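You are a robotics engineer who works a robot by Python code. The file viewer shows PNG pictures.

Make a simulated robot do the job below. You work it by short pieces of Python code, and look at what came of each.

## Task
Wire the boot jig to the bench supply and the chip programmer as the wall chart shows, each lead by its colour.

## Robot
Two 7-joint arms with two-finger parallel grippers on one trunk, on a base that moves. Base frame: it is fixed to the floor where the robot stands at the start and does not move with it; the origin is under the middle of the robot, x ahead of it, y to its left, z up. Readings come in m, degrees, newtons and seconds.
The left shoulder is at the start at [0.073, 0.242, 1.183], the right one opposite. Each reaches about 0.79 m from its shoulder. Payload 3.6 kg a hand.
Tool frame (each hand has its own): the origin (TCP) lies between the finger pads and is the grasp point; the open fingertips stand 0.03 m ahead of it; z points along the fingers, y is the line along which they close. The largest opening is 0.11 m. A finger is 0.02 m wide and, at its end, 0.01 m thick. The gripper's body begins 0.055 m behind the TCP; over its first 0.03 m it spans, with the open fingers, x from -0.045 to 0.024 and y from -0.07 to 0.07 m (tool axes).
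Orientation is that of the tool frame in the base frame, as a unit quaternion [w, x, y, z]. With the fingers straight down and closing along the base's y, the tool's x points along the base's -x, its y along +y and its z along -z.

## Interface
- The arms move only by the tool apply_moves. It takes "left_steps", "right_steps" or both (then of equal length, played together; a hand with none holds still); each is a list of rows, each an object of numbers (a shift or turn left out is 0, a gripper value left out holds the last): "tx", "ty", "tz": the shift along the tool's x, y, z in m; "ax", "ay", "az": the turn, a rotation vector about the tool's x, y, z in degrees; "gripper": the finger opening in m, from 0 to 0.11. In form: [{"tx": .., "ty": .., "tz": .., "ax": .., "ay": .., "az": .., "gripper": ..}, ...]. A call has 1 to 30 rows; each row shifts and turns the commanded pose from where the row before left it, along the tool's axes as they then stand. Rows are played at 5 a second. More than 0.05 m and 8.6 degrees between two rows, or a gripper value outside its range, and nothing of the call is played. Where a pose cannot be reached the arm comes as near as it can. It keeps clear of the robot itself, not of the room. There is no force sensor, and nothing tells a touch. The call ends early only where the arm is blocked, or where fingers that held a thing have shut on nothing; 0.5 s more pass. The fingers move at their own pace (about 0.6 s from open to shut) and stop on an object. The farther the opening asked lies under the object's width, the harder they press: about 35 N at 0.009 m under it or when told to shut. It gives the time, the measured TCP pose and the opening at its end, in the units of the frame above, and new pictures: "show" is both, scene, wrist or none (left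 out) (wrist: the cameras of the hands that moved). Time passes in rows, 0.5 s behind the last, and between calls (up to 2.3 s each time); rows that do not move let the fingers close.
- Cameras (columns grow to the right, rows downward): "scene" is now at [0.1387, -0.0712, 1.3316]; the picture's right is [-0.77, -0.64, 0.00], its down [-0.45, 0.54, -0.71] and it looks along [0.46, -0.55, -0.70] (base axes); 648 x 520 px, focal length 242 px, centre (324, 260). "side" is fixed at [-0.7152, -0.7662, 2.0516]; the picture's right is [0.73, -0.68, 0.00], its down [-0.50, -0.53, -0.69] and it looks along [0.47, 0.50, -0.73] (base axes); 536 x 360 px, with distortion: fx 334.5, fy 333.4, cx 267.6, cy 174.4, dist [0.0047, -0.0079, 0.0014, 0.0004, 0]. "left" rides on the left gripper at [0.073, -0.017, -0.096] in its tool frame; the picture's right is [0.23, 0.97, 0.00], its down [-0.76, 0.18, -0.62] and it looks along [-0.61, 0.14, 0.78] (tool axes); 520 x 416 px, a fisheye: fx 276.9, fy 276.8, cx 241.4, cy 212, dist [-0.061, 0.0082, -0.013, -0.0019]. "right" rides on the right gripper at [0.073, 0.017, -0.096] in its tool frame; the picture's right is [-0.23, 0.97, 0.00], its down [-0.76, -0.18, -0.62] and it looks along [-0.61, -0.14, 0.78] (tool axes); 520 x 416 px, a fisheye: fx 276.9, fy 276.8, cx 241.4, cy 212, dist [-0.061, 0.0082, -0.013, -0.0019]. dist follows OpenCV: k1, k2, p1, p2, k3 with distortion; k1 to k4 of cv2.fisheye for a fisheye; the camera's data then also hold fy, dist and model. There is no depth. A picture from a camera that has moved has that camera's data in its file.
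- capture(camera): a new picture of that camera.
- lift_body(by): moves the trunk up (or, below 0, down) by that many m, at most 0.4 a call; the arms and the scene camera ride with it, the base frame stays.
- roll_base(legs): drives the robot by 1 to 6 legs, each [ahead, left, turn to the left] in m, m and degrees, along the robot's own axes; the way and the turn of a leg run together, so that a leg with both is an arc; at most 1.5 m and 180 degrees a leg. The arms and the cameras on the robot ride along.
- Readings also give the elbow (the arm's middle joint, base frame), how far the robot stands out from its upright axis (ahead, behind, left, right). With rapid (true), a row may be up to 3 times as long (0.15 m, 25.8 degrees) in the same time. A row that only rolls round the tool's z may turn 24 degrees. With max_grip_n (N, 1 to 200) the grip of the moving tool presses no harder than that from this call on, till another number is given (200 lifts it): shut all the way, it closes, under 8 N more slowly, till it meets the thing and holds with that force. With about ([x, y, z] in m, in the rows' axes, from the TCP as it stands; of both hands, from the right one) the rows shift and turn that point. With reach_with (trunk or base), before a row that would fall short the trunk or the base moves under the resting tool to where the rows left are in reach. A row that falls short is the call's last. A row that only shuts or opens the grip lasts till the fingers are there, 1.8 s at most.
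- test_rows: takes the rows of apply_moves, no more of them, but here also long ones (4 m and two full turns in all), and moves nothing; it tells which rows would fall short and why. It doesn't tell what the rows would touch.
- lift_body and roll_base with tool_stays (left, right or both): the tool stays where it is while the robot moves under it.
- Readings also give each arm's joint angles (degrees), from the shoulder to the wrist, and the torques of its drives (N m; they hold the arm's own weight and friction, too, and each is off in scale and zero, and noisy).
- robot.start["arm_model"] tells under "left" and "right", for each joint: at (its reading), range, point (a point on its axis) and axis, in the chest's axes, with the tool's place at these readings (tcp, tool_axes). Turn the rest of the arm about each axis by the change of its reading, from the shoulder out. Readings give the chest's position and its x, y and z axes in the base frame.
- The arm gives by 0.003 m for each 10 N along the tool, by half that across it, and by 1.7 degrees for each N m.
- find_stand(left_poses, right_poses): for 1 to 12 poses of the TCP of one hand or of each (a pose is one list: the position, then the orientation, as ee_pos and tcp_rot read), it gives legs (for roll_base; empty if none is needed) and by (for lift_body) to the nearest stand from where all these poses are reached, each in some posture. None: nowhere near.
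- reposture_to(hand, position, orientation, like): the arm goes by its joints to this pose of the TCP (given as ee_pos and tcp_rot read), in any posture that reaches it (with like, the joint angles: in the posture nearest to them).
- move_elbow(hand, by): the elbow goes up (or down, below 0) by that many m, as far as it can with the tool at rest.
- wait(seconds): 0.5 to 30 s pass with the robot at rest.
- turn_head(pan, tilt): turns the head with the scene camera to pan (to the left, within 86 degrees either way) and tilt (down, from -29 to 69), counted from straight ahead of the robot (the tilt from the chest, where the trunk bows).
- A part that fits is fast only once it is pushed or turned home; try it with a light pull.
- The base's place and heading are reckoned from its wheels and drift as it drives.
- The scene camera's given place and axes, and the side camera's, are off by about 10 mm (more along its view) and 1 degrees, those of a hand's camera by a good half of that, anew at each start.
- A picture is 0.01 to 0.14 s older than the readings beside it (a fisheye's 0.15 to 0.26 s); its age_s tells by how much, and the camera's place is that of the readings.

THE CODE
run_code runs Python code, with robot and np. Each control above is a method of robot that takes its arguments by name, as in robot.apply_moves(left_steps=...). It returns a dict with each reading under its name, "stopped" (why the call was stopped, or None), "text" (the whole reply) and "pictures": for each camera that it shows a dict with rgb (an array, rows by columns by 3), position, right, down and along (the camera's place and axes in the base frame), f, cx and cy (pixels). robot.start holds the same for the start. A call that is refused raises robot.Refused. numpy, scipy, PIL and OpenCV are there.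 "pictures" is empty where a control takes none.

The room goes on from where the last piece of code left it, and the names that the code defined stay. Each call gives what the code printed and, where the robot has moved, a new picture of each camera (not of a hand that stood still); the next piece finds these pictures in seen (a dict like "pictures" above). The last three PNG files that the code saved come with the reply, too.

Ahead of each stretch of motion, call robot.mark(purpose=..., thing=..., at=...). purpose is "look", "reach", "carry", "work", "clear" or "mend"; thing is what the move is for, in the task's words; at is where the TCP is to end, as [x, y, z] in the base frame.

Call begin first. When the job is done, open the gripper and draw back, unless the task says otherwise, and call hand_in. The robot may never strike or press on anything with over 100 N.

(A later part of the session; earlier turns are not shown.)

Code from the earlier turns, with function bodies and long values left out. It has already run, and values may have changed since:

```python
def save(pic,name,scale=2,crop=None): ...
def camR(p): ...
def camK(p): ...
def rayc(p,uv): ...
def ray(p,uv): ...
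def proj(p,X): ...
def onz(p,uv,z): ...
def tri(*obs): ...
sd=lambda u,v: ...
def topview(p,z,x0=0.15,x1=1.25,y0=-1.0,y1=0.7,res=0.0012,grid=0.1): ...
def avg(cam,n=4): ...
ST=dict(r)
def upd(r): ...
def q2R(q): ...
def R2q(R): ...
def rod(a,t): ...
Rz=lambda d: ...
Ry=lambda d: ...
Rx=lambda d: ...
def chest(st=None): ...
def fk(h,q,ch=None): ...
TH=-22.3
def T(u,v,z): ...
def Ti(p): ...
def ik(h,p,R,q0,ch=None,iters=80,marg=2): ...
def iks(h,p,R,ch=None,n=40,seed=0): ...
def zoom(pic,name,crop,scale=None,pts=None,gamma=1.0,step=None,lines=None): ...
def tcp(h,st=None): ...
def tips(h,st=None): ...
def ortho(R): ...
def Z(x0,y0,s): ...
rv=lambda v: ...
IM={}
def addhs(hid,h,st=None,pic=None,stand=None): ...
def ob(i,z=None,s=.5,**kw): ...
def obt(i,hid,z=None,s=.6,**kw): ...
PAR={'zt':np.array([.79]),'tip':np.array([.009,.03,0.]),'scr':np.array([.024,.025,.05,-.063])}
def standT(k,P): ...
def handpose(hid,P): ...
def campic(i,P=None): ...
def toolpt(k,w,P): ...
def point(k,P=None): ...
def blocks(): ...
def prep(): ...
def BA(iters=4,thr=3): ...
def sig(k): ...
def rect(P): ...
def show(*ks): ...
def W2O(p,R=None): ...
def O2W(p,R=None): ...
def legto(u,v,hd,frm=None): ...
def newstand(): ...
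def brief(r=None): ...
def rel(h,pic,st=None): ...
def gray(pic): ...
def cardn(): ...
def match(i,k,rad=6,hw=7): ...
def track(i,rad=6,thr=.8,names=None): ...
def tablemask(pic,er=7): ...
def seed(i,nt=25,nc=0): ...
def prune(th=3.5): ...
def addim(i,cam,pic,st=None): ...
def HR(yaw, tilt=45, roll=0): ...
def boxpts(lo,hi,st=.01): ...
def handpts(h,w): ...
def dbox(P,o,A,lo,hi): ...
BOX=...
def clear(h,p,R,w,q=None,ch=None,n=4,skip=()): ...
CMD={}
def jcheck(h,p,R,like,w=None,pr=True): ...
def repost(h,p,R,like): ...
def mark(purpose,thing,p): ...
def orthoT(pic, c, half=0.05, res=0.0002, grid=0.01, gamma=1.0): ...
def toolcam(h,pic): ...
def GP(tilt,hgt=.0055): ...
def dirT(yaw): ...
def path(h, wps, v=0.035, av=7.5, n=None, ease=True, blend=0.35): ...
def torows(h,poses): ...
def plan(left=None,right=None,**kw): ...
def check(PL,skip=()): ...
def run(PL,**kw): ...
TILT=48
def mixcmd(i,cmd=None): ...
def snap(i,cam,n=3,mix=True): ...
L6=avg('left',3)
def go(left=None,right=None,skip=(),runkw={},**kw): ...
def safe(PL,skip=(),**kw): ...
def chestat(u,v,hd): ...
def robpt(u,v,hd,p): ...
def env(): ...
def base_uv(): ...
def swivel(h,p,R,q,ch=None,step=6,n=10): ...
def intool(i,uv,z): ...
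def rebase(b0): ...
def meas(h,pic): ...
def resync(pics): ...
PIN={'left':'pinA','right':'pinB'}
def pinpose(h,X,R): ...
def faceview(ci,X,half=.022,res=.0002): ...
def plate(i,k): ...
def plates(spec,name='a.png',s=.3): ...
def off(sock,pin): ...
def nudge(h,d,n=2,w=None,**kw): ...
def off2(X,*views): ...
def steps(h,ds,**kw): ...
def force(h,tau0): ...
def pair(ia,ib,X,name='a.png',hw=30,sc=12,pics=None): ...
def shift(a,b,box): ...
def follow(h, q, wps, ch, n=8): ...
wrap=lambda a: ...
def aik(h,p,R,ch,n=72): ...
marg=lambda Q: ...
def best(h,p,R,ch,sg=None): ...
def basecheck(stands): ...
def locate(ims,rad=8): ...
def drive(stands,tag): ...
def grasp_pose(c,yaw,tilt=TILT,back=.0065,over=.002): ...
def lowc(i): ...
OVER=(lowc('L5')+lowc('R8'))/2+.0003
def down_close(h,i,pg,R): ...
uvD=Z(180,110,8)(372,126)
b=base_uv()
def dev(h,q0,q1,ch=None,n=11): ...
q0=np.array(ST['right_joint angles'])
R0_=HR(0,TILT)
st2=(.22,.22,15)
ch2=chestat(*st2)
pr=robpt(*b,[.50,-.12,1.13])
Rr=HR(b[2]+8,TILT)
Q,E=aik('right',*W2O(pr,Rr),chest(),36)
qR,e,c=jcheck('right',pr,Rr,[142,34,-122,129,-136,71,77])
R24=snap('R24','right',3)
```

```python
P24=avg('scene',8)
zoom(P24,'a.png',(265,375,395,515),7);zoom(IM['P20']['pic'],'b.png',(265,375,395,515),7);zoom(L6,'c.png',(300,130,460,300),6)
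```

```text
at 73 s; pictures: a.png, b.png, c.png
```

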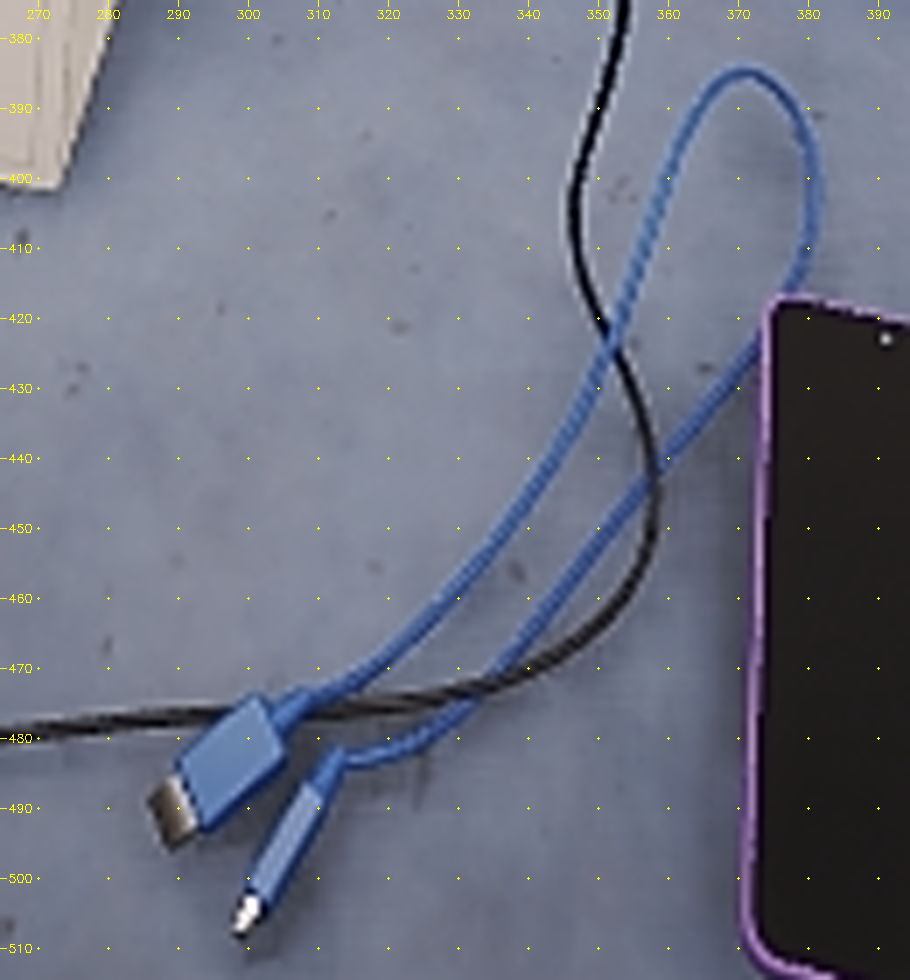

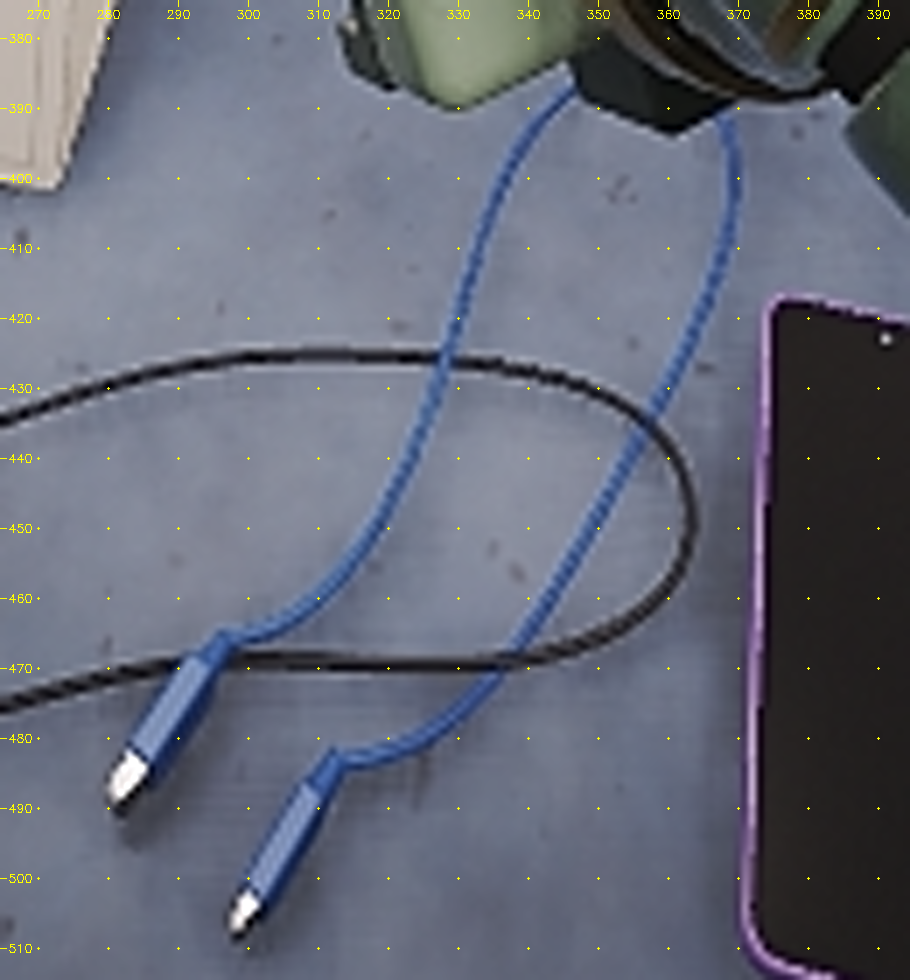

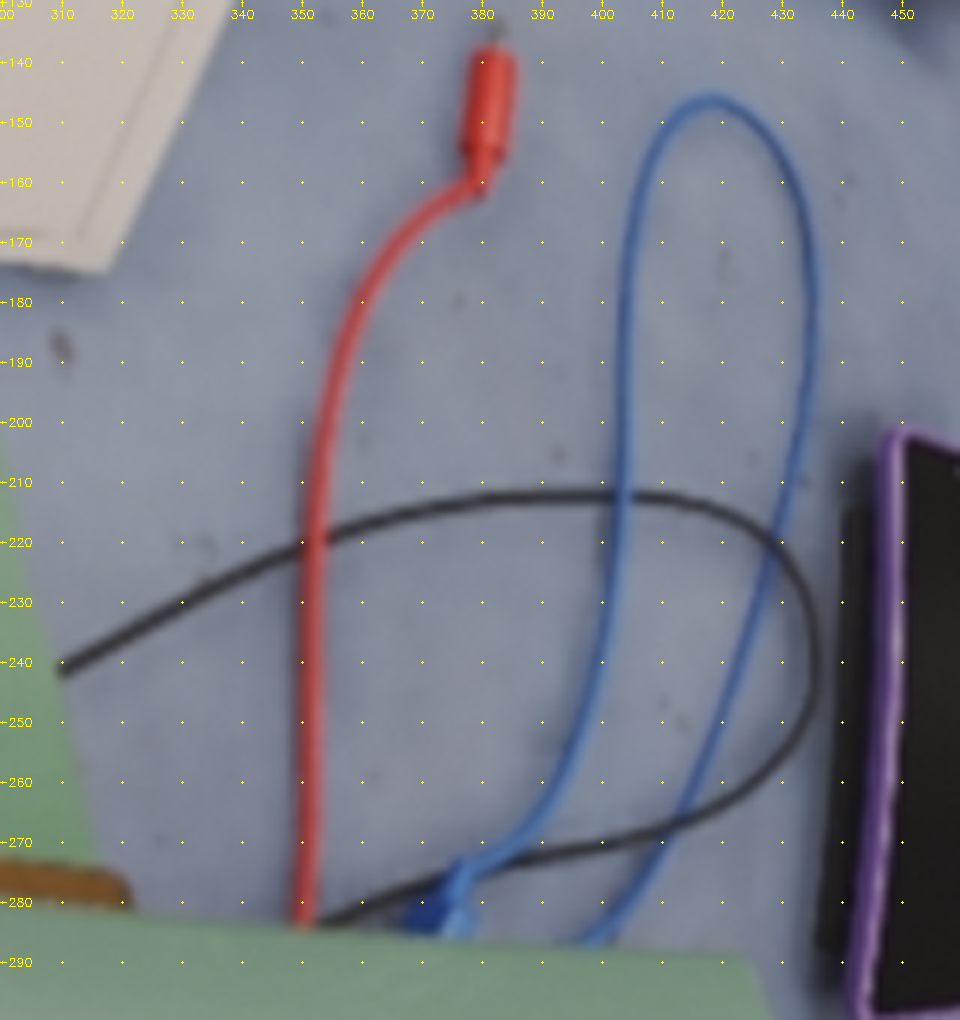

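```python
pg,R=grasp_pose((.5437,-.1475),98,back=.005,over=OVER)
mark('reach','black lead',pg)
go(left=[(pg+[0,0,.10]+.01*dirT(98),R),(pg+[0,0,.022]-.008*dirT(98),R,.028)],v=.035)
L25=snap('L25','left',4);locate(['L25'],7);print(Ti(handpose('L25',PAR)[0]-O2W(CMD['left'][0])))
save(orthoT(campic('L25'),(.55,-.14,PAR['zt'][0]+.0068),gamma=.7,res=.0001),'a.png',1)
```

```text
left 10 rows; q [  96.    7. -127.   94.  118. -124.   33.] err 0 [((0.023, 9), ('finger', 'table')), ((0.054, 9), ('body', 'table')), ((0.09, 9), ('body', 'card')), ((0.09, 9), ('body', 'foot')), ((0.093, 9), ('wrist', 'table'))]
every row is in reach
t 75.9 base [-0.0114, -0.5186, -1.4] chest [0.0419, -0.5211, 1.1851] out [0.531, 0.313, 0.318, 0.474]
left [0.4386, -0.368, 0.8487] uvz [ 0.5485 -0.1779  0.8487] w 0.0281 q [96.7, 6.0, -127.7, 93.3, 118.3, -123.7, 32.8] tau [14.98, 0.13, 4.91, 0.77, -0.15, -0.38, 0.21] elb [ 0.46 -0.12  1.15]
right [0.4853, -0.6512, 1.1305] uvz [ 0.6983 -0.4227  1.1305] w 0.0098 q [140.6, 35.4, -119.7, 128.5, -137.1, 73.2, 74.1] tau [8.92, -1.61, 6.72, -5.06, -0.69, -0.29, -0.01] elb [ 0.6  -0.77  1.35]
left err uvz mm [ 0.8 -2.1 -0.4] deg [ 0.08  0.18 -0.2 ]
L25 tracked 14 median shift [ 0.1068 -0.3412]
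chi2 1437.9 obs 999 zt 0.7985 +- 0.0007
pruned 2
L25 tracked 14 median shift [-0.0022  0.0481]
chi2 1092.6 obs 999 zt 0.7986 +- 0.0007
pruned 1
chi2 1043.9 obs 998 zt 0.7985 +- 0.0007
stand [ 0.0009 -0.0032 -0.0033] [ 0.188 -0.487 20.709]
[ 0.0011 -0.0017 -0.0005]
at 76 s; pictures: scene, left, side, a.png
```

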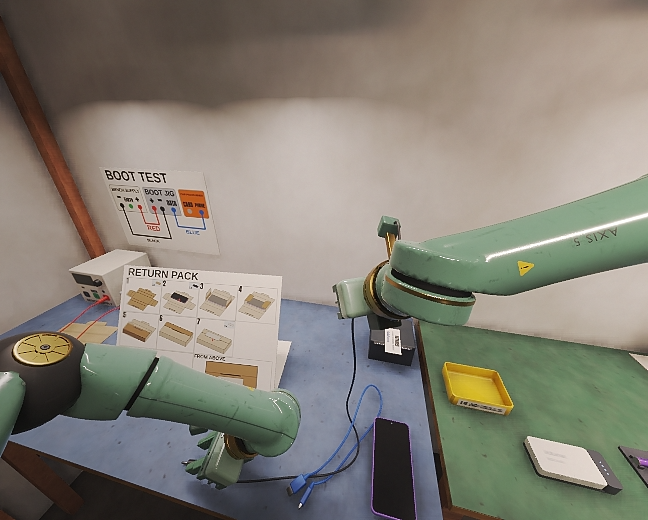

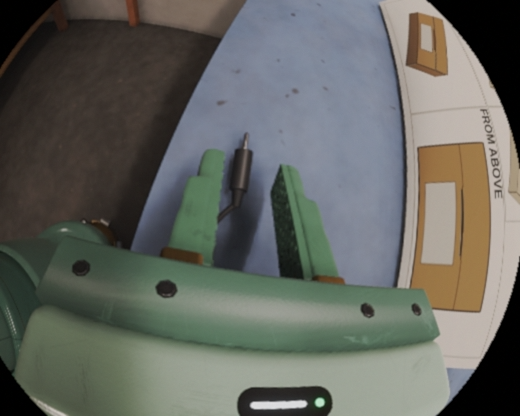

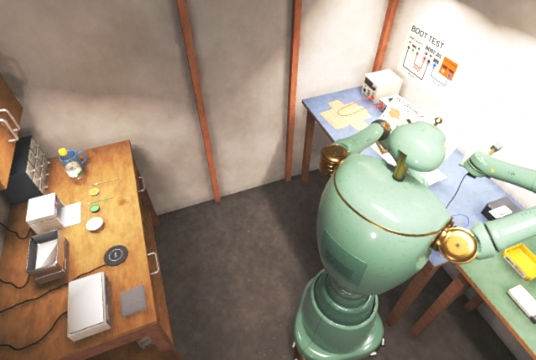

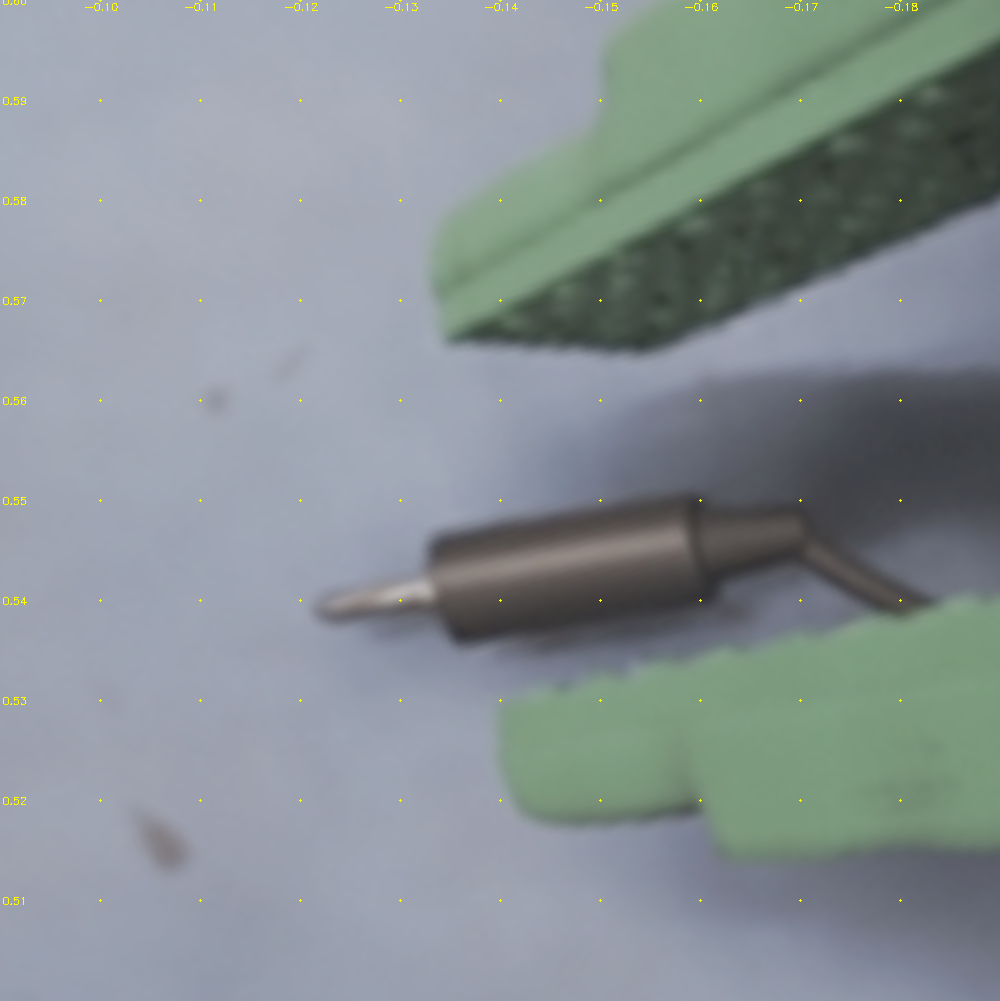

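```python
pg,R=grasp_pose((.5433,-.1478),99,back=.0055,over=OVER+.0005)
down_close('left','L25',pg,R)
L26=snap('L26','left',4,mix=False)
zoom(L26,'b.png',(200,110,300,220),8,gamma=.7)
assert .008<ST['left_width']<.013
pl=T(.55,.06,.90)
mark('carry','black lead',pl)
go(left=[(pg+T(0,.02,.03),R),(pl,HR(75,TILT))],right=[(T(.65,-.28,1.04),HR(50,TILT))],v=.025)
P27=snap('P27','scene',4);zoom(P27,'a.png',(180,330,420,520),5)
```

```text
left 5 rows; q [  93.    7. -128.   91.  115. -122.   31.] err 0 [((0.002, 2), ('finger', 'table')), ((0.033, 2), ('body', 'table')), ((0.072, 2), ('wrist', 'table')), ((0.08, 2), ('body', 'card')), ((0.08, 2), ('body', 'foot'))]
every row is in reach
t 77.9 base [-0.0114, -0.5186, -1.4] chest [0.0414, -0.5213, 1.1852] out [0.53, 0.313, 0.324, 0.475]
left [0.4391, -0.3581, 0.8282] uvz [ 0.5453 -0.1685  0.8282] w 0.0104 q [93.7, 6.9, -128.3, 91.2, 115.1, -122.3, 31.8] tau [14.54, -0.93, 4.66, -0.05, -0.36, -0.38, 0.14] elb [ 0.46 -0.11  1.14]
right [0.4848, -0.6513, 1.1301] uvz [ 0.698  -0.423   1.1301] w 0.0098 q [140.6, 35.4, -119.8, 128.5, -137.1, 73.2, 74.1] tau [8.99, -1.44, 6.73, -4.7, -0.67, -0.31, -0.01] elb [ 0.6  -0.77  1.35]
left err uvz mm [-0.6 -1.1  0.2] deg [-0.01  0.06 -0.04]
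left 11 rows; q [ 101.   49. -123.  106.   70. -102.  -22.] err 0 [((0.012, 0), ('finger', 'table')), ((0.043, 0), ('body', 'table')), ((0.083, 0), ('body', 'foot')), ((0.083, 0), ('wrist', 'table')), ((0.084, 0), ('body', 'card'))]
right 11 rows; q [ 122.   15. -117.  115. -149.   61.   78.] err 0 [((0.125, 10), ('finger', 'card')), ((0.186, 10), ('body', 'card')), ((0.204, 10), ('cam', 'card')), ((0.212, 10), ('finger', 'foot')), ((0.214, 10), ('finger', 'table'))]
every row is in reach
t 80.7 base [-0.0114, -0.5186, -1.4] chest [0.0424, -0.5222, 1.1861] out [0.563, 0.313, 0.541, 0.362]
left [0.5295, -0.1474, 0.9035] uvz [0.5497 0.0607 0.9035] w 0.0105 q [101.5, 49.9, -123.2, 106.3, 70.5, -102.0, -22.0] tau [13.7, -0.85, 6.21, 0.35, -0.61, -0.53, 0.15] elb [0.3  0.05 1.18]
right [0.4943, -0.5, 1.0392] uvz [ 0.6498 -0.2792  1.0392] w 0.0098 q [122.1, 14.6, -117.0, 115.1, -148.8, 61.2, 78.2] tau [10.78, 0.86, 7.66, -2.9, -0.67, -0.26, 0.01] elb [ 0.63 -0.64  1.3 ]
left err uvz mm [-0.3  0.7  3.5] deg [-0.06 -0.05  0.13]
right err uvz mm [-0.2  0.8 -0.8] deg [-0.23 -0.28  0.08]
at 81 s; pictures: scene, right, left, side, b.png, a.png
```

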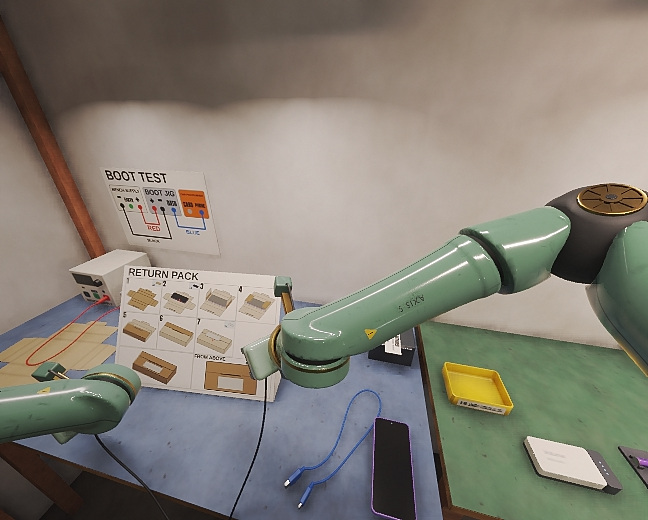

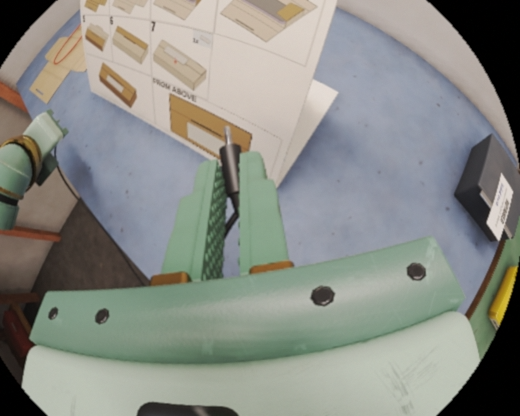

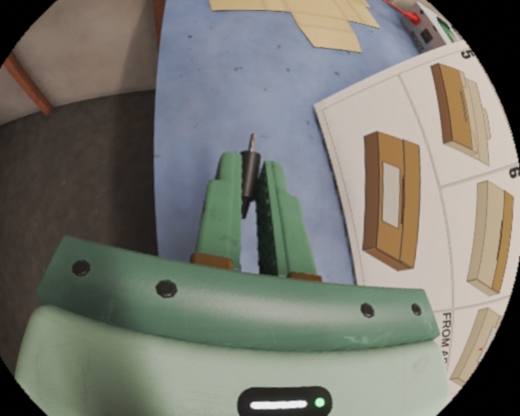

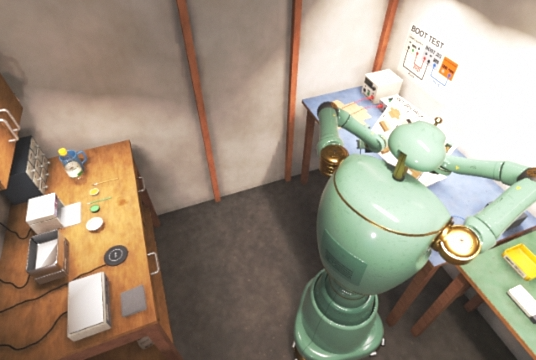

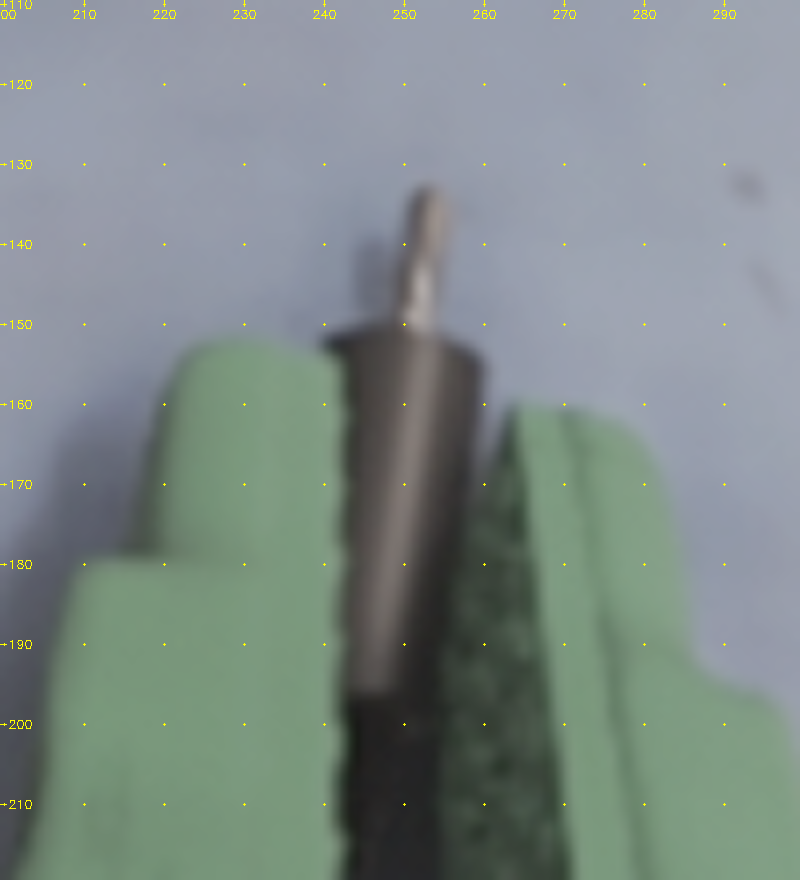

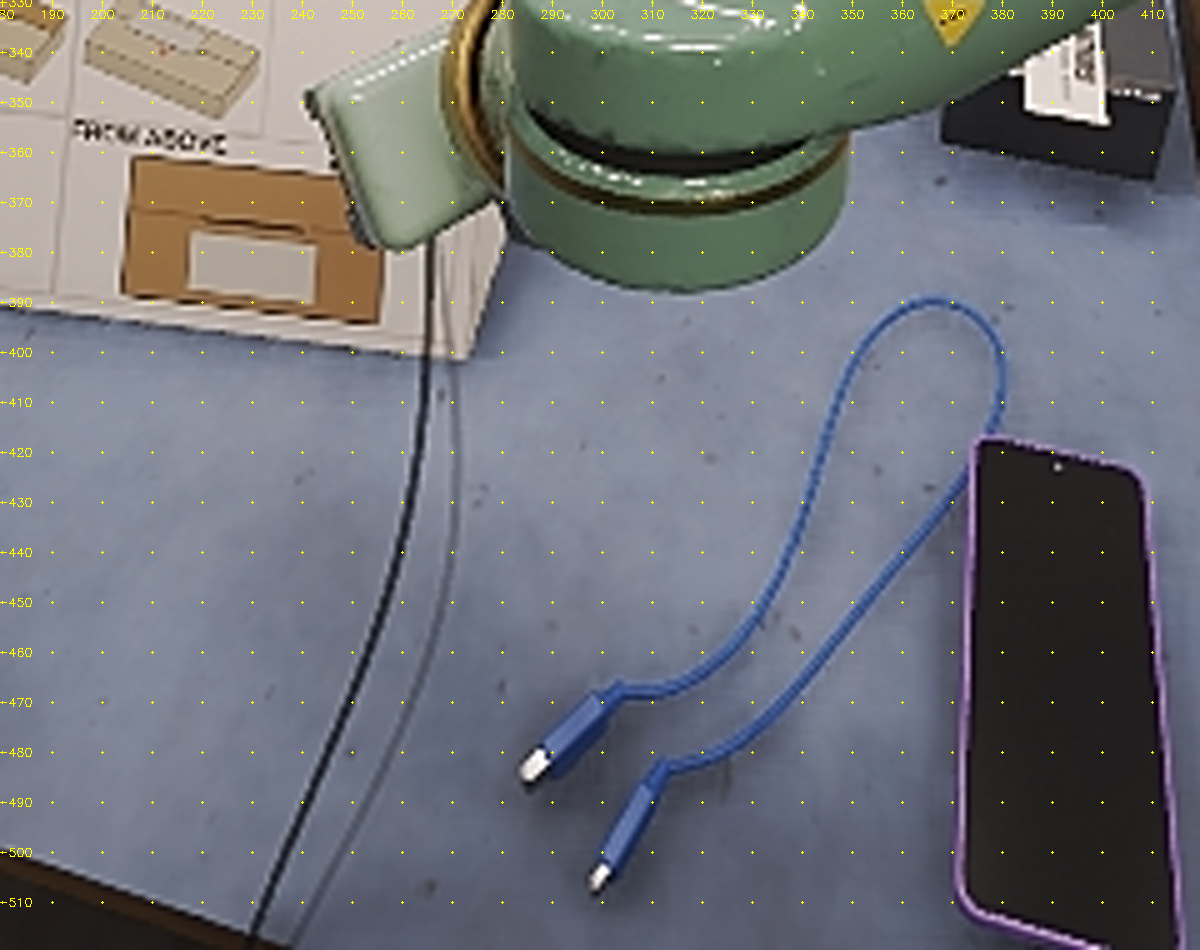

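```python
locate(['L26'],6);print('low corner',lowc('L26'))
uvC=Z(200,110,8)(432,187);PAR['t_pinC']=intool('L26',uvC,PAR['zt'][0]+.0068);PAR['t_pinD']=intool('R23',uvD,PAR['zt'][0]+.0068);PIN['left']='pinC';print(PAR['t_pinC'],PAR['t_pinD'])
b=base_uv();pl=robpt(*b,[.54,.15,1.14]);Rl=HR(b[2]-8,TILT+4);pr=robpt(*b,[.50,-.10,1.14])
qL,e,c=jcheck('left',pl,Rl,[52,5,-17,125,68,-148,-105]);print(dev('left',np.array(ST['left_joint angles']),qL),Rz(-TH-b[2])@(O2W(fk('left',qL)[2][3])-T(b[0],b[1],0)));assert e==0 and c>.03
mark('carry','black lead',pinpose('left',point('sM'),R0_)[0])
go(left=[(T(.60,-.03,1.05),HR(45,TILT)),(pl,Rl)],right=[(pr,HR(b[2]+8,TILT))],v=.04)
for i,q,e in swivel('left',*tcp('left'),ST['left_joint angles'],step=12,n=16)[10:]:print(i,q.round(),(Rz(-TH-b[2])@(O2W(e)-T(b[0],b[1],0))).round(3))
```

```text
L26 tracked 14 median shift [0.4718 0.2768]
chi2 1384.5 obs 1012 zt 0.7985 +- 0.0006
pruned 2
L26 tracked 12 median shift [-0.1292 -0.0603]
chi2 1071.0 obs 1010 zt 0.7985 +- 0.0006
pruned 1
chi2 1048.7 obs 1009 zt 0.7985 +- 0.0006
stand [ 0.0008 -0.0032 -0.0034] [ 0.188 -0.487 20.706]
low corner 0.0024899497959576244
[ 0.0145 -0.0003  0.0508] [ 0.0176 -0.      0.0523]
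left [  54.    1.  -15.  124.   74. -157. -100.] 0 ((0.077, 'finger', 'card'), np.float64(0.25), [0.64, -0.09, 0.97]) [[0.55, 0.06, 0.9], [0.63, -0.06, 0.95], [0.66, -0.17, 1.02], [0.67, -0.22, 1.09], [0.66, -0.21, 1.14], [0.64, -0.16, 1.14]]
(np.float64(0.10181429584352933), np.float64(0.0)) [0.3156 0.2369 0.9854]
left 10 rows; q [ 123.   45. -104.  124.   79.  -81.  -76.] err 0 [((0.09, 0), ('finger', 'table')), ((0.115, 0), ('finger', 'card')), ((0.119, 0), ('finger', 'foot')), ((0.121, 0), ('body', 'table')), ((0.128, 0), ('body', 'card'))]
right 10 rows; q [ 140.   32. -118.  126. -135.   74.   75.] err 0 [((0.128, 0), ('finger', 'card')), ((0.192, 0), ('body', 'card')), ((0.208, 0), ('cam', 'card')), ((0.219, 0), ('finger', 'foot')), ((0.22, 0), ('finger', 'table'))]
every row is in reach
t 83.9 base [-0.0114, -0.5186, -1.4] chest [0.0424, -0.522, 1.1865] out [0.571, 0.313, 0.512, 0.454]
left [0.5303, -0.3816, 1.1403] uvz [ 0.6386 -0.156   1.1403] w 0.0105 q [123.4, 45.4, -103.3, 124.0, 79.1, -81.6, -76.5] tau [12.32, -1.12, 6.71, -1.27, -0.66, -0.15, 0.27] elb [0.3  0.03 1.28]
right [0.4844, -0.6298, 1.1403] uvz [ 0.6894 -0.4032  1.1403] w 0.0098 q [140.8, 31.5, -117.8, 126.5, -135.1, 74.2, 75.1] tau [9.5, -1.28, 6.66, -5.09, -0.67, -0.26, 0.0] elb [ 0.59 -0.75  1.36]
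left err uvz mm [-1.8 -0.5  0.3] deg [-0.08 -0.11  0.13]
right err uvz mm [-1.9  0.3  0.3] deg [0.29 0.01 0.08]
-6 [ 157.   26. -145.  124.   69.  -45.  -64.] [0.243 0.363 1.417]
-5 [ 153.   31. -140.  124.   72.  -51.  -67.] [0.251 0.383 1.398]
-4 [ 148.   35. -133.  124.   74.  -58.  -70.] [0.261 0.402 1.375]
-3 [ 143.   39. -126.  124.   76.  -64.  -72.] [0.27  0.417 1.351]
-2 [ 137.   42. -119.  124.   77.  -70.  -74.] [0.278 0.429 1.326]
-1 [ 130.   44. -111.  124.   78.  -76.  -75.] [0.285 0.438 1.302]
1 [116.  46. -95. 124.  80. -87. -77.] [0.298 0.446 1.253]
2 [109.  46. -87. 124.  80. -92. -79.] [0.304 0.446 1.229]
3 [102.  46. -79. 124.  81. -98. -80.] [0.309 0.444 1.205]
4 [  96.   45.  -71.  124.   81. -103.  -80.] [0.314 0.44  1.18 ]
5 [  89.   43.  -64.  124.   82. -109.  -81.] [0.318 0.432 1.155]
6 [  82.   40.  -56.  124.   82. -115.  -83.] [0.322 0.422 1.129]
7 [  77.   36.  -49.  124.   82. -121.  -84.] [0.325 0.407 1.103]
8 [  71.   32.  -42.  124.   82. -128.  -85.] [0.327 0.388 1.076]
9 [  66.   27.  -35.  124.   82. -135.  -86.] [0.328 0.365 1.051]
10 [  62.   21.  -29.  124.   82. -142.  -88.] [0.327 0.337 1.028]
11 [  59.   14.  -24.  124.   81. -149.  -91.] [0.325 0.304 1.009]
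12 [  56.    7.  -19.  124.   78. -155.  -94.] [0.32  0.268 0.994]
13 [  54.   -0.  -14.  124.   74. -159. -100.] [0.315 0.232 0.985]
14 [  53.   -6.  -10.  124.   69. -159. -107.] [0.309 0.201 0.981]
15 [  52.  -12.   -7.  124.   62. -158. -114.] [0.303 0.174 0.982]
16 [  51.  -16.   -4.  124.   55. -155. -122.] [0.297 0.151 0.984]
at 84 s; pictures: scene, right, left, side
```

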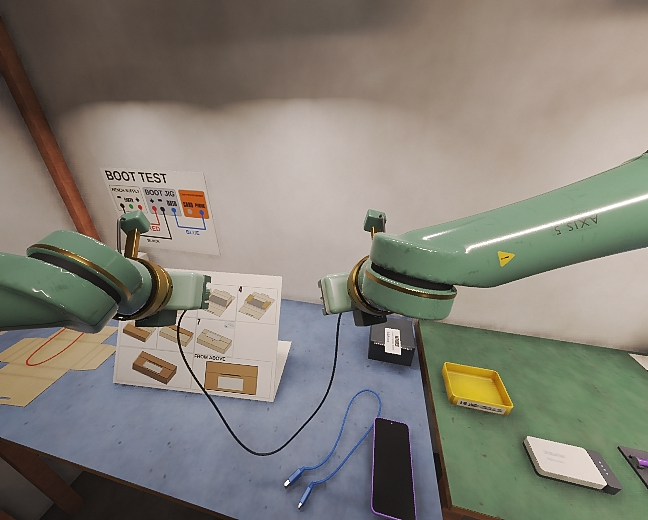

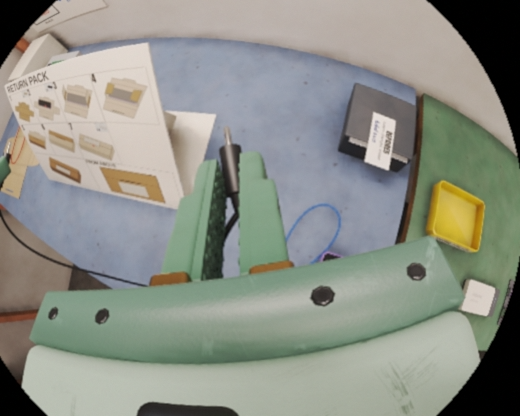

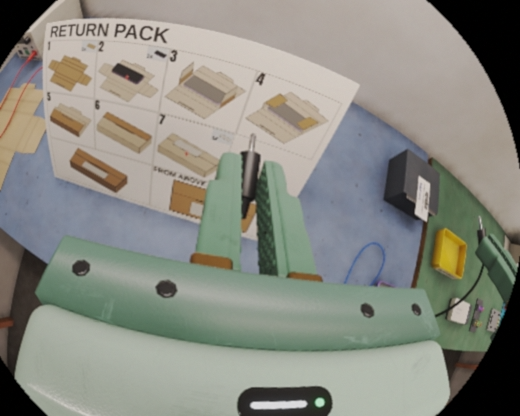

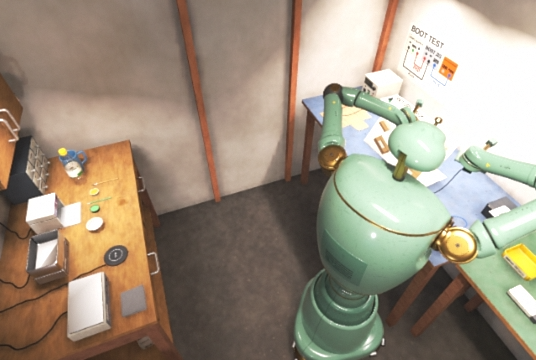

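```python
brief(upd(robot.move_elbow(hand='left',by=-.292)))
for st in[(.22,.2,15),(.23,.2,10),(.24,.2,8),(.23,.17,12),(.23,.23,10)]:
    ch2=chestat(*st);print(st)
    for h,k in(('left','sM'),('right','jM')):
        pp=pinpose(h,point(k)+T(.016,0,0),R0_);q,e,mg,_=follow(h,ST[h+'_joint angles'],[pp],ch2)
        print('  ',h,q.round(),e,mg,Ti(O2W(fk(h,q,ch2)[2][3])).round(2),[c for c in clear(h,*pp,.011,q,ch2,30) if c[1] in('upper','fore')][:2])
```

```text
t 87.6 base [-0.0114, -0.5186, -1.4] chest [0.0425, -0.522, 1.186] out [0.571, 0.313, 0.31, 0.454]
left [0.5312, -0.3795, 1.1412] uvz [ 0.6386 -0.1537  1.1412] w 0.0105 q [55.1, 3.2, -16.1, 124.1, 77.0, -157.6, -96.4] tau [13.58, -0.49, 1.81, 2.75, -0.04, 0.04, 0.19] elb [ 0.4  -0.14  0.99]
right [0.4844, -0.6296, 1.1402] uvz [ 0.6894 -0.4031  1.1402] w 0.0098 q [140.9, 31.6, -117.8, 126.5, -135.0, 74.1, 75.1] tau [9.51, -0.81, 6.67, -4.92, -0.65, -0.23, -0.01] elb [ 0.59 -0.75  1.36]
(0.22, 0.2, 15)
   left [  52.   14.  -30.   62.   42.  -57. -160.] 0 12 [0.43 0.57 0.98] [(0.058, 'upper', 'post'), (0.073, 'fore', 'post')]
   right [  95.   -3. -127.   63. -151.   70.   91.] 0 11 [0.64 0.11 1.14] [(0.056, 'fore', 'card'), (0.117, 'upper', 'card')]
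(0.23, 0.2, 10)
   left [  44.   21.  -23.   73.   42.  -62. -157.] 0 15 [0.43 0.58 0.96] [(0.048, 'upper', 'post'), (0.063, 'fore', 'post')]
   right [  93.  -11. -127.   56. -150.   68.   88.] 0 12 [0.62 0.11 1.13] [(0.058, 'fore', 'card'), (0.126, 'upper', 'card')]
(0.24, 0.2, 8)
   left [  40.   23.  -20.   79.   42.  -65. -155.] 0 17 [0.44 0.59 0.95] [(0.044, 'upper', 'post'), (0.059, 'fore', 'post')]
   right [  92.  -13. -127.   56. -150.   68.   88.] 0 10 [0.62 0.1  1.13] [(0.058, 'fore', 'card'), (0.125, 'upper', 'card')]
(0.23, 0.17, 12)
   left [  47.   20.  -23.   68.   45.  -60. -164.] 0 8 [0.43 0.56 0.97] [(0.073, 'upper', 'post'), (0.086, 'fore', 'post')]
   right [  91.  -13. -126.   50. -148.   68.   86.] 0 10 [0.62 0.1  1.13] [(0.058, 'fore', 'card'), (0.127, 'upper', 'card')]
(0.23, 0.23, 10)
   left [  44.   19.  -26.   76.   39.  -64. -151.] 0 21 [0.44 0.6  0.96] [(0.027, 'upper', 'post'), (0.042, 'fore', 'post')]
   right [  95.   -5. -127.   65. -153.   69.   92.] 0 10 [0.64 0.11 1.15] [(0.057, 'fore', 'card'), (0.12, 'upper', 'card')]
at 88 s; pictures: scene, side
```

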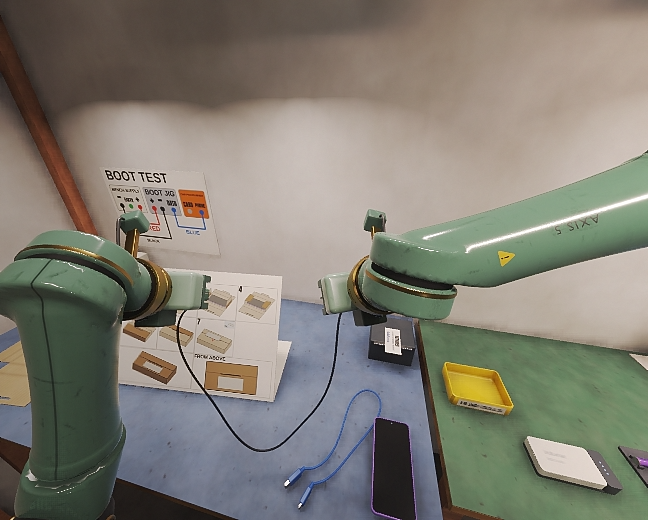

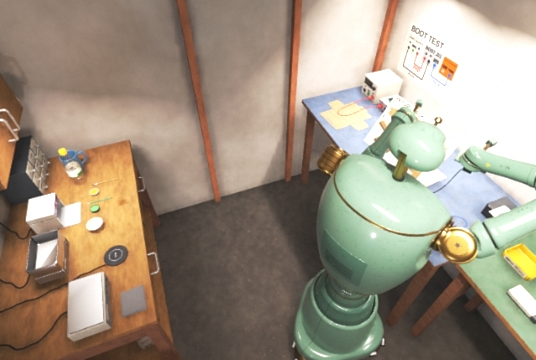

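```python
ci=campic('P27');d=ray(ci,(262,452));a=O2W(ST['left_ee_pos']);b_=O2W(ST['right_ee_pos']);n=np.cross(a-b_,[0,0,1]);X=ci['position']+d*((a-ci['position'])@n)/(d@n);print('loop bottom',Ti(X))
assert basecheck([(.10,.165,13),(.225,.19,13)])>.04
def drive(stands,tag):
    b0=list(ST['robot x, y, heading'])
    for st in stands:
        r=upd(robot.roll_base(legs=[legto(*st)[0]]))
        if r['stopped']:break
    newstand();brief(r);rebase(b0)
    pics={h:avg(h,4) for h in CMD};resync(pics)
    for h in CMD:i=h[0].upper()+tag;addim(i,h,pics[h]);mixcmd(i)
    snap('P'+tag,'scene',3)
    return r
assert X[2]>.803
drive([(.10,.165,13),(.225,.19,13)],'30');locate(['L30','R30','P30'])
```

```text
loop bottom [ 0.6518 -0.2187  0.645 ]
[((0.065, [0.22, 0.19, 13.0]), ('right', 'finger', 'card')), ((0.124, [0.22, 0.19, 13.0]), ('left', 'upper', 'post')), ((0.126, [0.22, 0.19, 13.0]), ('left', 'upper', 'table')), ((0.138, [0.22, 0.19, 13.0]), ('right', 'body', 'card')), ((0.139, [0.22, 0.19, 13.0]), ('left', 'fore', 'post'))]
Traceback (most recent call last):
  File "code71", line 14, in <module>
    assert X[2]>.803
           ^^^^^^^^^
AssertionError
at 88 s; pictures: none, as the robot has not moved
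```

```python
go(left=[(pl+T(.01,0,.055),HR(b[2]-8,TILT+16))],right=[(pr+T(.01,0,.055),HR(b[2]+8,TILT+8))],v=.03)
Pq=avg('scene',2);zoom(Pq,'a.png',(150,280,420,520),3)
assert basecheck([(.10,.165,13),(.225,.19,13)])>.04
drive([(.10,.165,13),(.225,.19,13)],'30');locate(['L30','R30','P30'])
```

```text
left 3 rows; q [  60.    7.  -19.  125.   63. -138. -107.] err 0 [((0.153, 0), ('upper', 'table')), ((0.168, 0), ('fore', 'table')), ((0.176, 0), ('finger', 'card')), ((0.256, 0), ('body', 'card')), ((0.272, 0), ('upper', 'card'))]
right 3 rows; q [ 146.   33. -117.  126. -137.   75.   74.] err 0 [((0.21, 0), ('finger', 'card')), ((0.279, 0), ('body', 'card')), ((0.31, 0), ('finger', 'printer')), ((0.314, 0), ('cam', 'card')), ((0.328, 0), ('finger', 'table'))]
every row is in reach
t 90.3 base [-0.0114, -0.5186, -1.4] chest [0.0423, -0.5223, 1.1863] out [0.581, 0.313, 0.334, 0.463]
left [0.5386, -0.3842, 1.1937] uvz [ 0.6472 -0.1553  1.1937] w 0.0105 q [59.7, 7.5, -19.2, 125.6, 63.1, -139.0, -106.7] tau [13.64, -0.51, 2.43, 2.59, -0.23, 0.14, 0.2] elb [ 0.4  -0.11  1.01]
right [0.4952, -0.6344, 1.1974] uvz [ 0.7012 -0.4034  1.1974] w 0.0098 q [145.6, 33.5, -116.1, 125.6, -137.2, 75.1, 72.9] tau [8.66, -1.34, 6.65, -5.75, -0.73, -0.36, -0.02] elb [ 0.58 -0.76  1.38]
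left err uvz mm [-3.1  0.2 -1.3] deg [0.11 0.08 0.14]
right err uvz mm [-0.1  0.1  2.4] deg [ 0.07  0.04 -0.38]
[((0.101, [0.22, 0.19, 13.0]), ('left', 'upper', 'post')), ((0.113, [0.22, 0.19, 13.0]), ('right', 'finger', 'card')), ((0.116, [0.22, 0.19, 13.0]), ('left', 'fore', 'post')), ((0.134, [0.22, 0.19, 13.0]), ('left', 'upper', 'wallL')), ((0.163, [0.22, 0.19, 13.0]), ('right', 'body', 'card'))]
t 97.0 base [0.2768, 0.0958, -9.4] chest [0.3303, 0.0868, 1.1856] out [0.581, 0.316, 0.334, 0.463]
left [0.8427, 0.1535, 1.1949] uvz [0.7266 0.4573 1.1949] w 0.0105 q [59.9, 7.5, -19.2, 125.4, 63.1, -138.9, -106.7] tau [13.19, -0.04, 2.56, 2.41, -0.27, 0.27, 0.23] elb [0.49 0.53 1.01]
right [0.7636, -0.0887, 1.1972] uvz [0.7445 0.2032 1.1972] w 0.0098 q [145.5, 33.5, -116.0, 125.6, -137.2, 75.1, 73.0] tau [8.86, -1.26, 6.46, -5.57, -0.76, -0.29, 0.01] elb [ 0.58 -0.13  1.37]
left err uvz mm [-1.1  2.7 -0.1] deg [0.3  0.11 0.02]
right err uvz mm [0.8 1.2 2.2] deg [-0.09  0.11 -0.15]
left resid mm [-0.6  0.8 -0.7]
right resid mm [ 0.6 -0.8  1.1]
L30 tracked 20 median shift [-0.8676 -0.3652]
R30 tracked 23 median shift [-2.3524  0.2516]
P30 tracked 59 median shift [-2.9031 -0.1823]
chi2 7551.9 obs 1111 zt 0.7986 +- 0.0006
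pruned 30
L30 tracked 15 median shift [-0.0872  0.0031]
R30 tracked 13 median shift [-0.2211 -0.3366]
P30 tracked 58 median shift [-0.0172 -0.0399]
chi2 1706.4 obs 1095 zt 0.7987 +- 0.0006
pruned 11
chi2 1107.2 obs 1084 zt 0.7986 +- 0.0006
stand [ 0.0022 -0.008  -0.0074] [ 0.225  0.187 12.476]
at 98 s; pictures: scene, right, left, side, a.png
```

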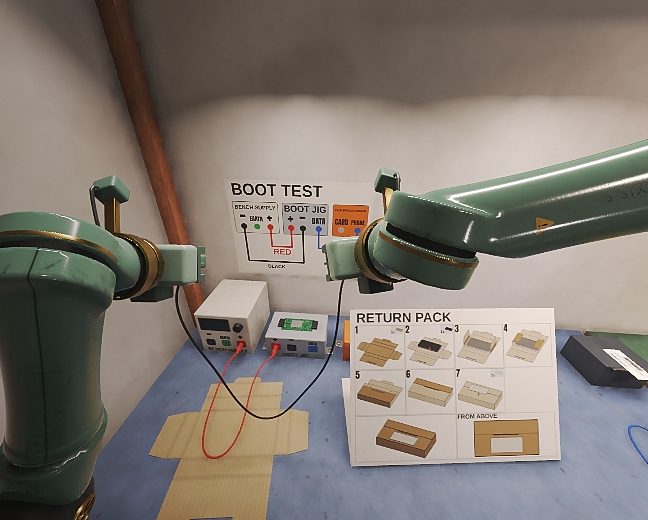

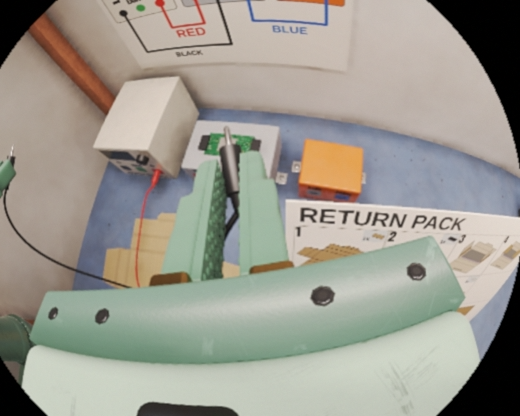

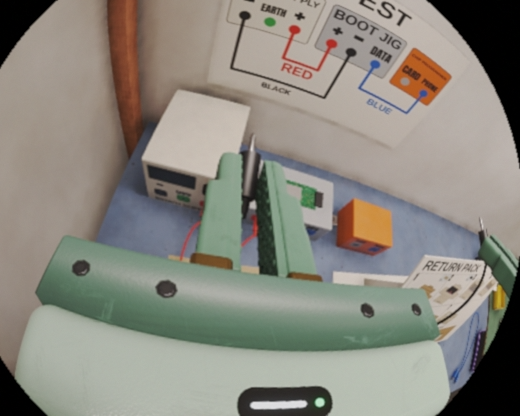

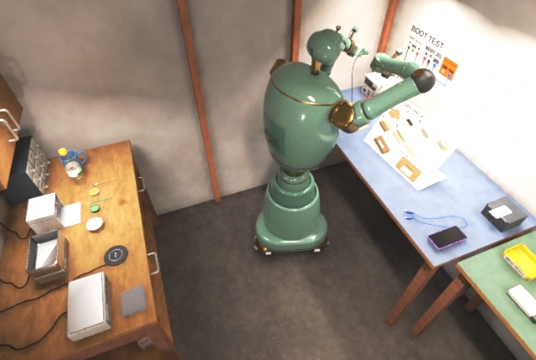

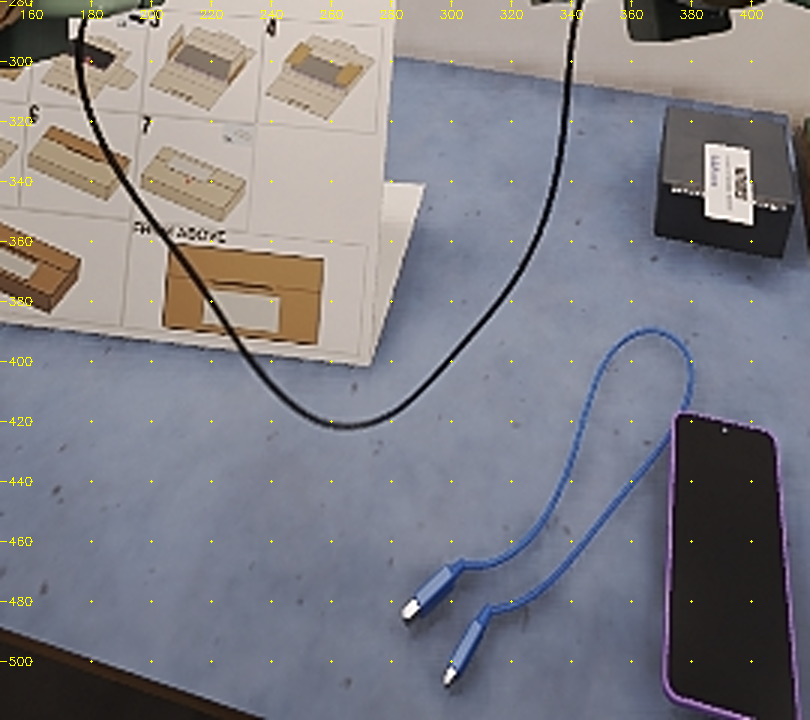

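```python
BOX.update(redS=([.855,.475,.83],[.895,.488,.845]),redJ=([.855,.375,.83],[.895,.388,.845]))
R=HR(0,TILT)
mark('carry','black lead',pinpose('right',point('jM'),R)[0])
PL=plan(left=[pinpose('left',T(.83,.55,.93),R),pinpose('left',point('sM')+T(-.025,0,0),R)],right=[pinpose('right',T(.80,.30,1.06),HR(12,TILT)),pinpose('right',T(.845,.336,.89),R),pinpose('right',point('jM')+T(-.016,0,0),R)],v=.035)
for dd in(-.010,-.006):
    PL['right'].append((*W2O(*pinpose('right',point('jM')+T(dd,0,0),R)),None));PL['left'].append((*W2O(*pinpose('left',point('sM')+T(dd-.01,0,0),R)),None))
check(PL)
```

```text
left 15 rows; q [  42.   20.  -23.   78.   43.  -64. -158.] err 0 [((0.033, 14), ('finger', 'supply')), ((0.036, 12), ('finger', 'table')), ((0.042, 7), ('upper', 'post')), ((0.057, 7), ('fore', 'post')), ((0.067, 11), ('finger', 'redS'))]
right 15 rows; q [  95.   -9. -129.   63. -150.   71.   93.] err 0 [((0.024, 12), ('finger', 'redJ')), ((0.027, 14), ('finger', 'jig')), ((0.034, 12), ('finger', 'table')), ((0.065, 12), ('body', 'table')), ((0.068, 14), ('fore', 'card'))]
every row is in reach
at 98 s; pictures: scene, side
```

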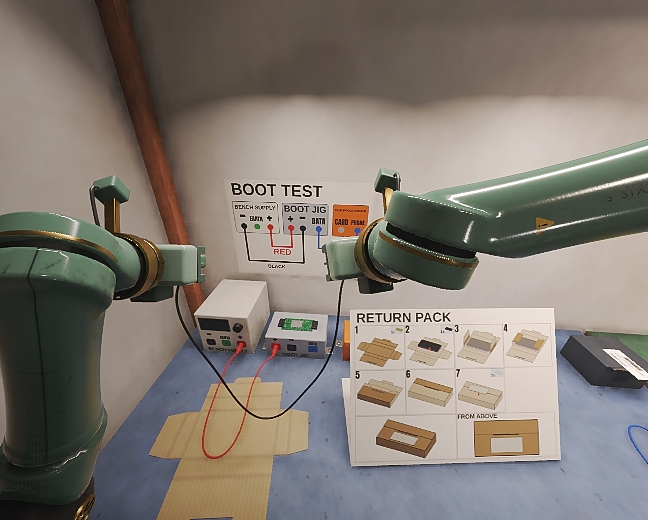

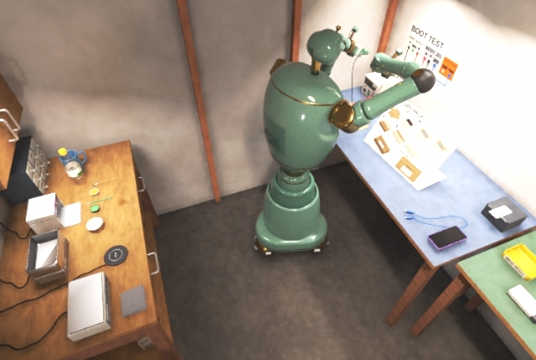

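```python
run(PL)
L31=snap('L31','left',4);R31=snap('R31','right',4)
za,zb=pair('R31','L31',point('jM'))
pair('L31','R31',point('sM'),'b.png')
```

```text
t 101.7 base [0.2766, 0.0958, -9.4] chest [0.3297, 0.0865, 1.1873] out [0.706, 0.316, 0.411, 0.303]
left [0.983, 0.228, 0.8636] uvz [0.8309 0.5729 0.8636] w 0.0105 q [41.7, 20.6, -22.2, 77.7, 43.4, -64.1, -158.3] tau [15.02, 1.46, 3.62, 6.9, -0.09, 0.64, 0.16] elb [0.4  0.58 0.95]
right [0.9009, 0.0038, 0.86] uvz [0.8383 0.3342 0.86  ] w 0.0098 q [94.9, -8.8, -128.3, 62.8, -150.7, 71.8, 92.5] tau [13.22, -0.5, 5.26, -3.17, -0.68, -0.08, 0.02] elb [0.63 0.1  1.15]
left err uvz mm [-0.9  2.3  1.7] deg [ 0.05  0.06 -0.02]
right err uvz mm [ 0.  -1.8 -0.4] deg [ 0.02 -0.19 -0.06]
origins [(193, 91), (448, 170)]
origins [(229, 85), (0, 176)]
at 102 s; pictures: scene, right, left, side, a.png, b.png
```

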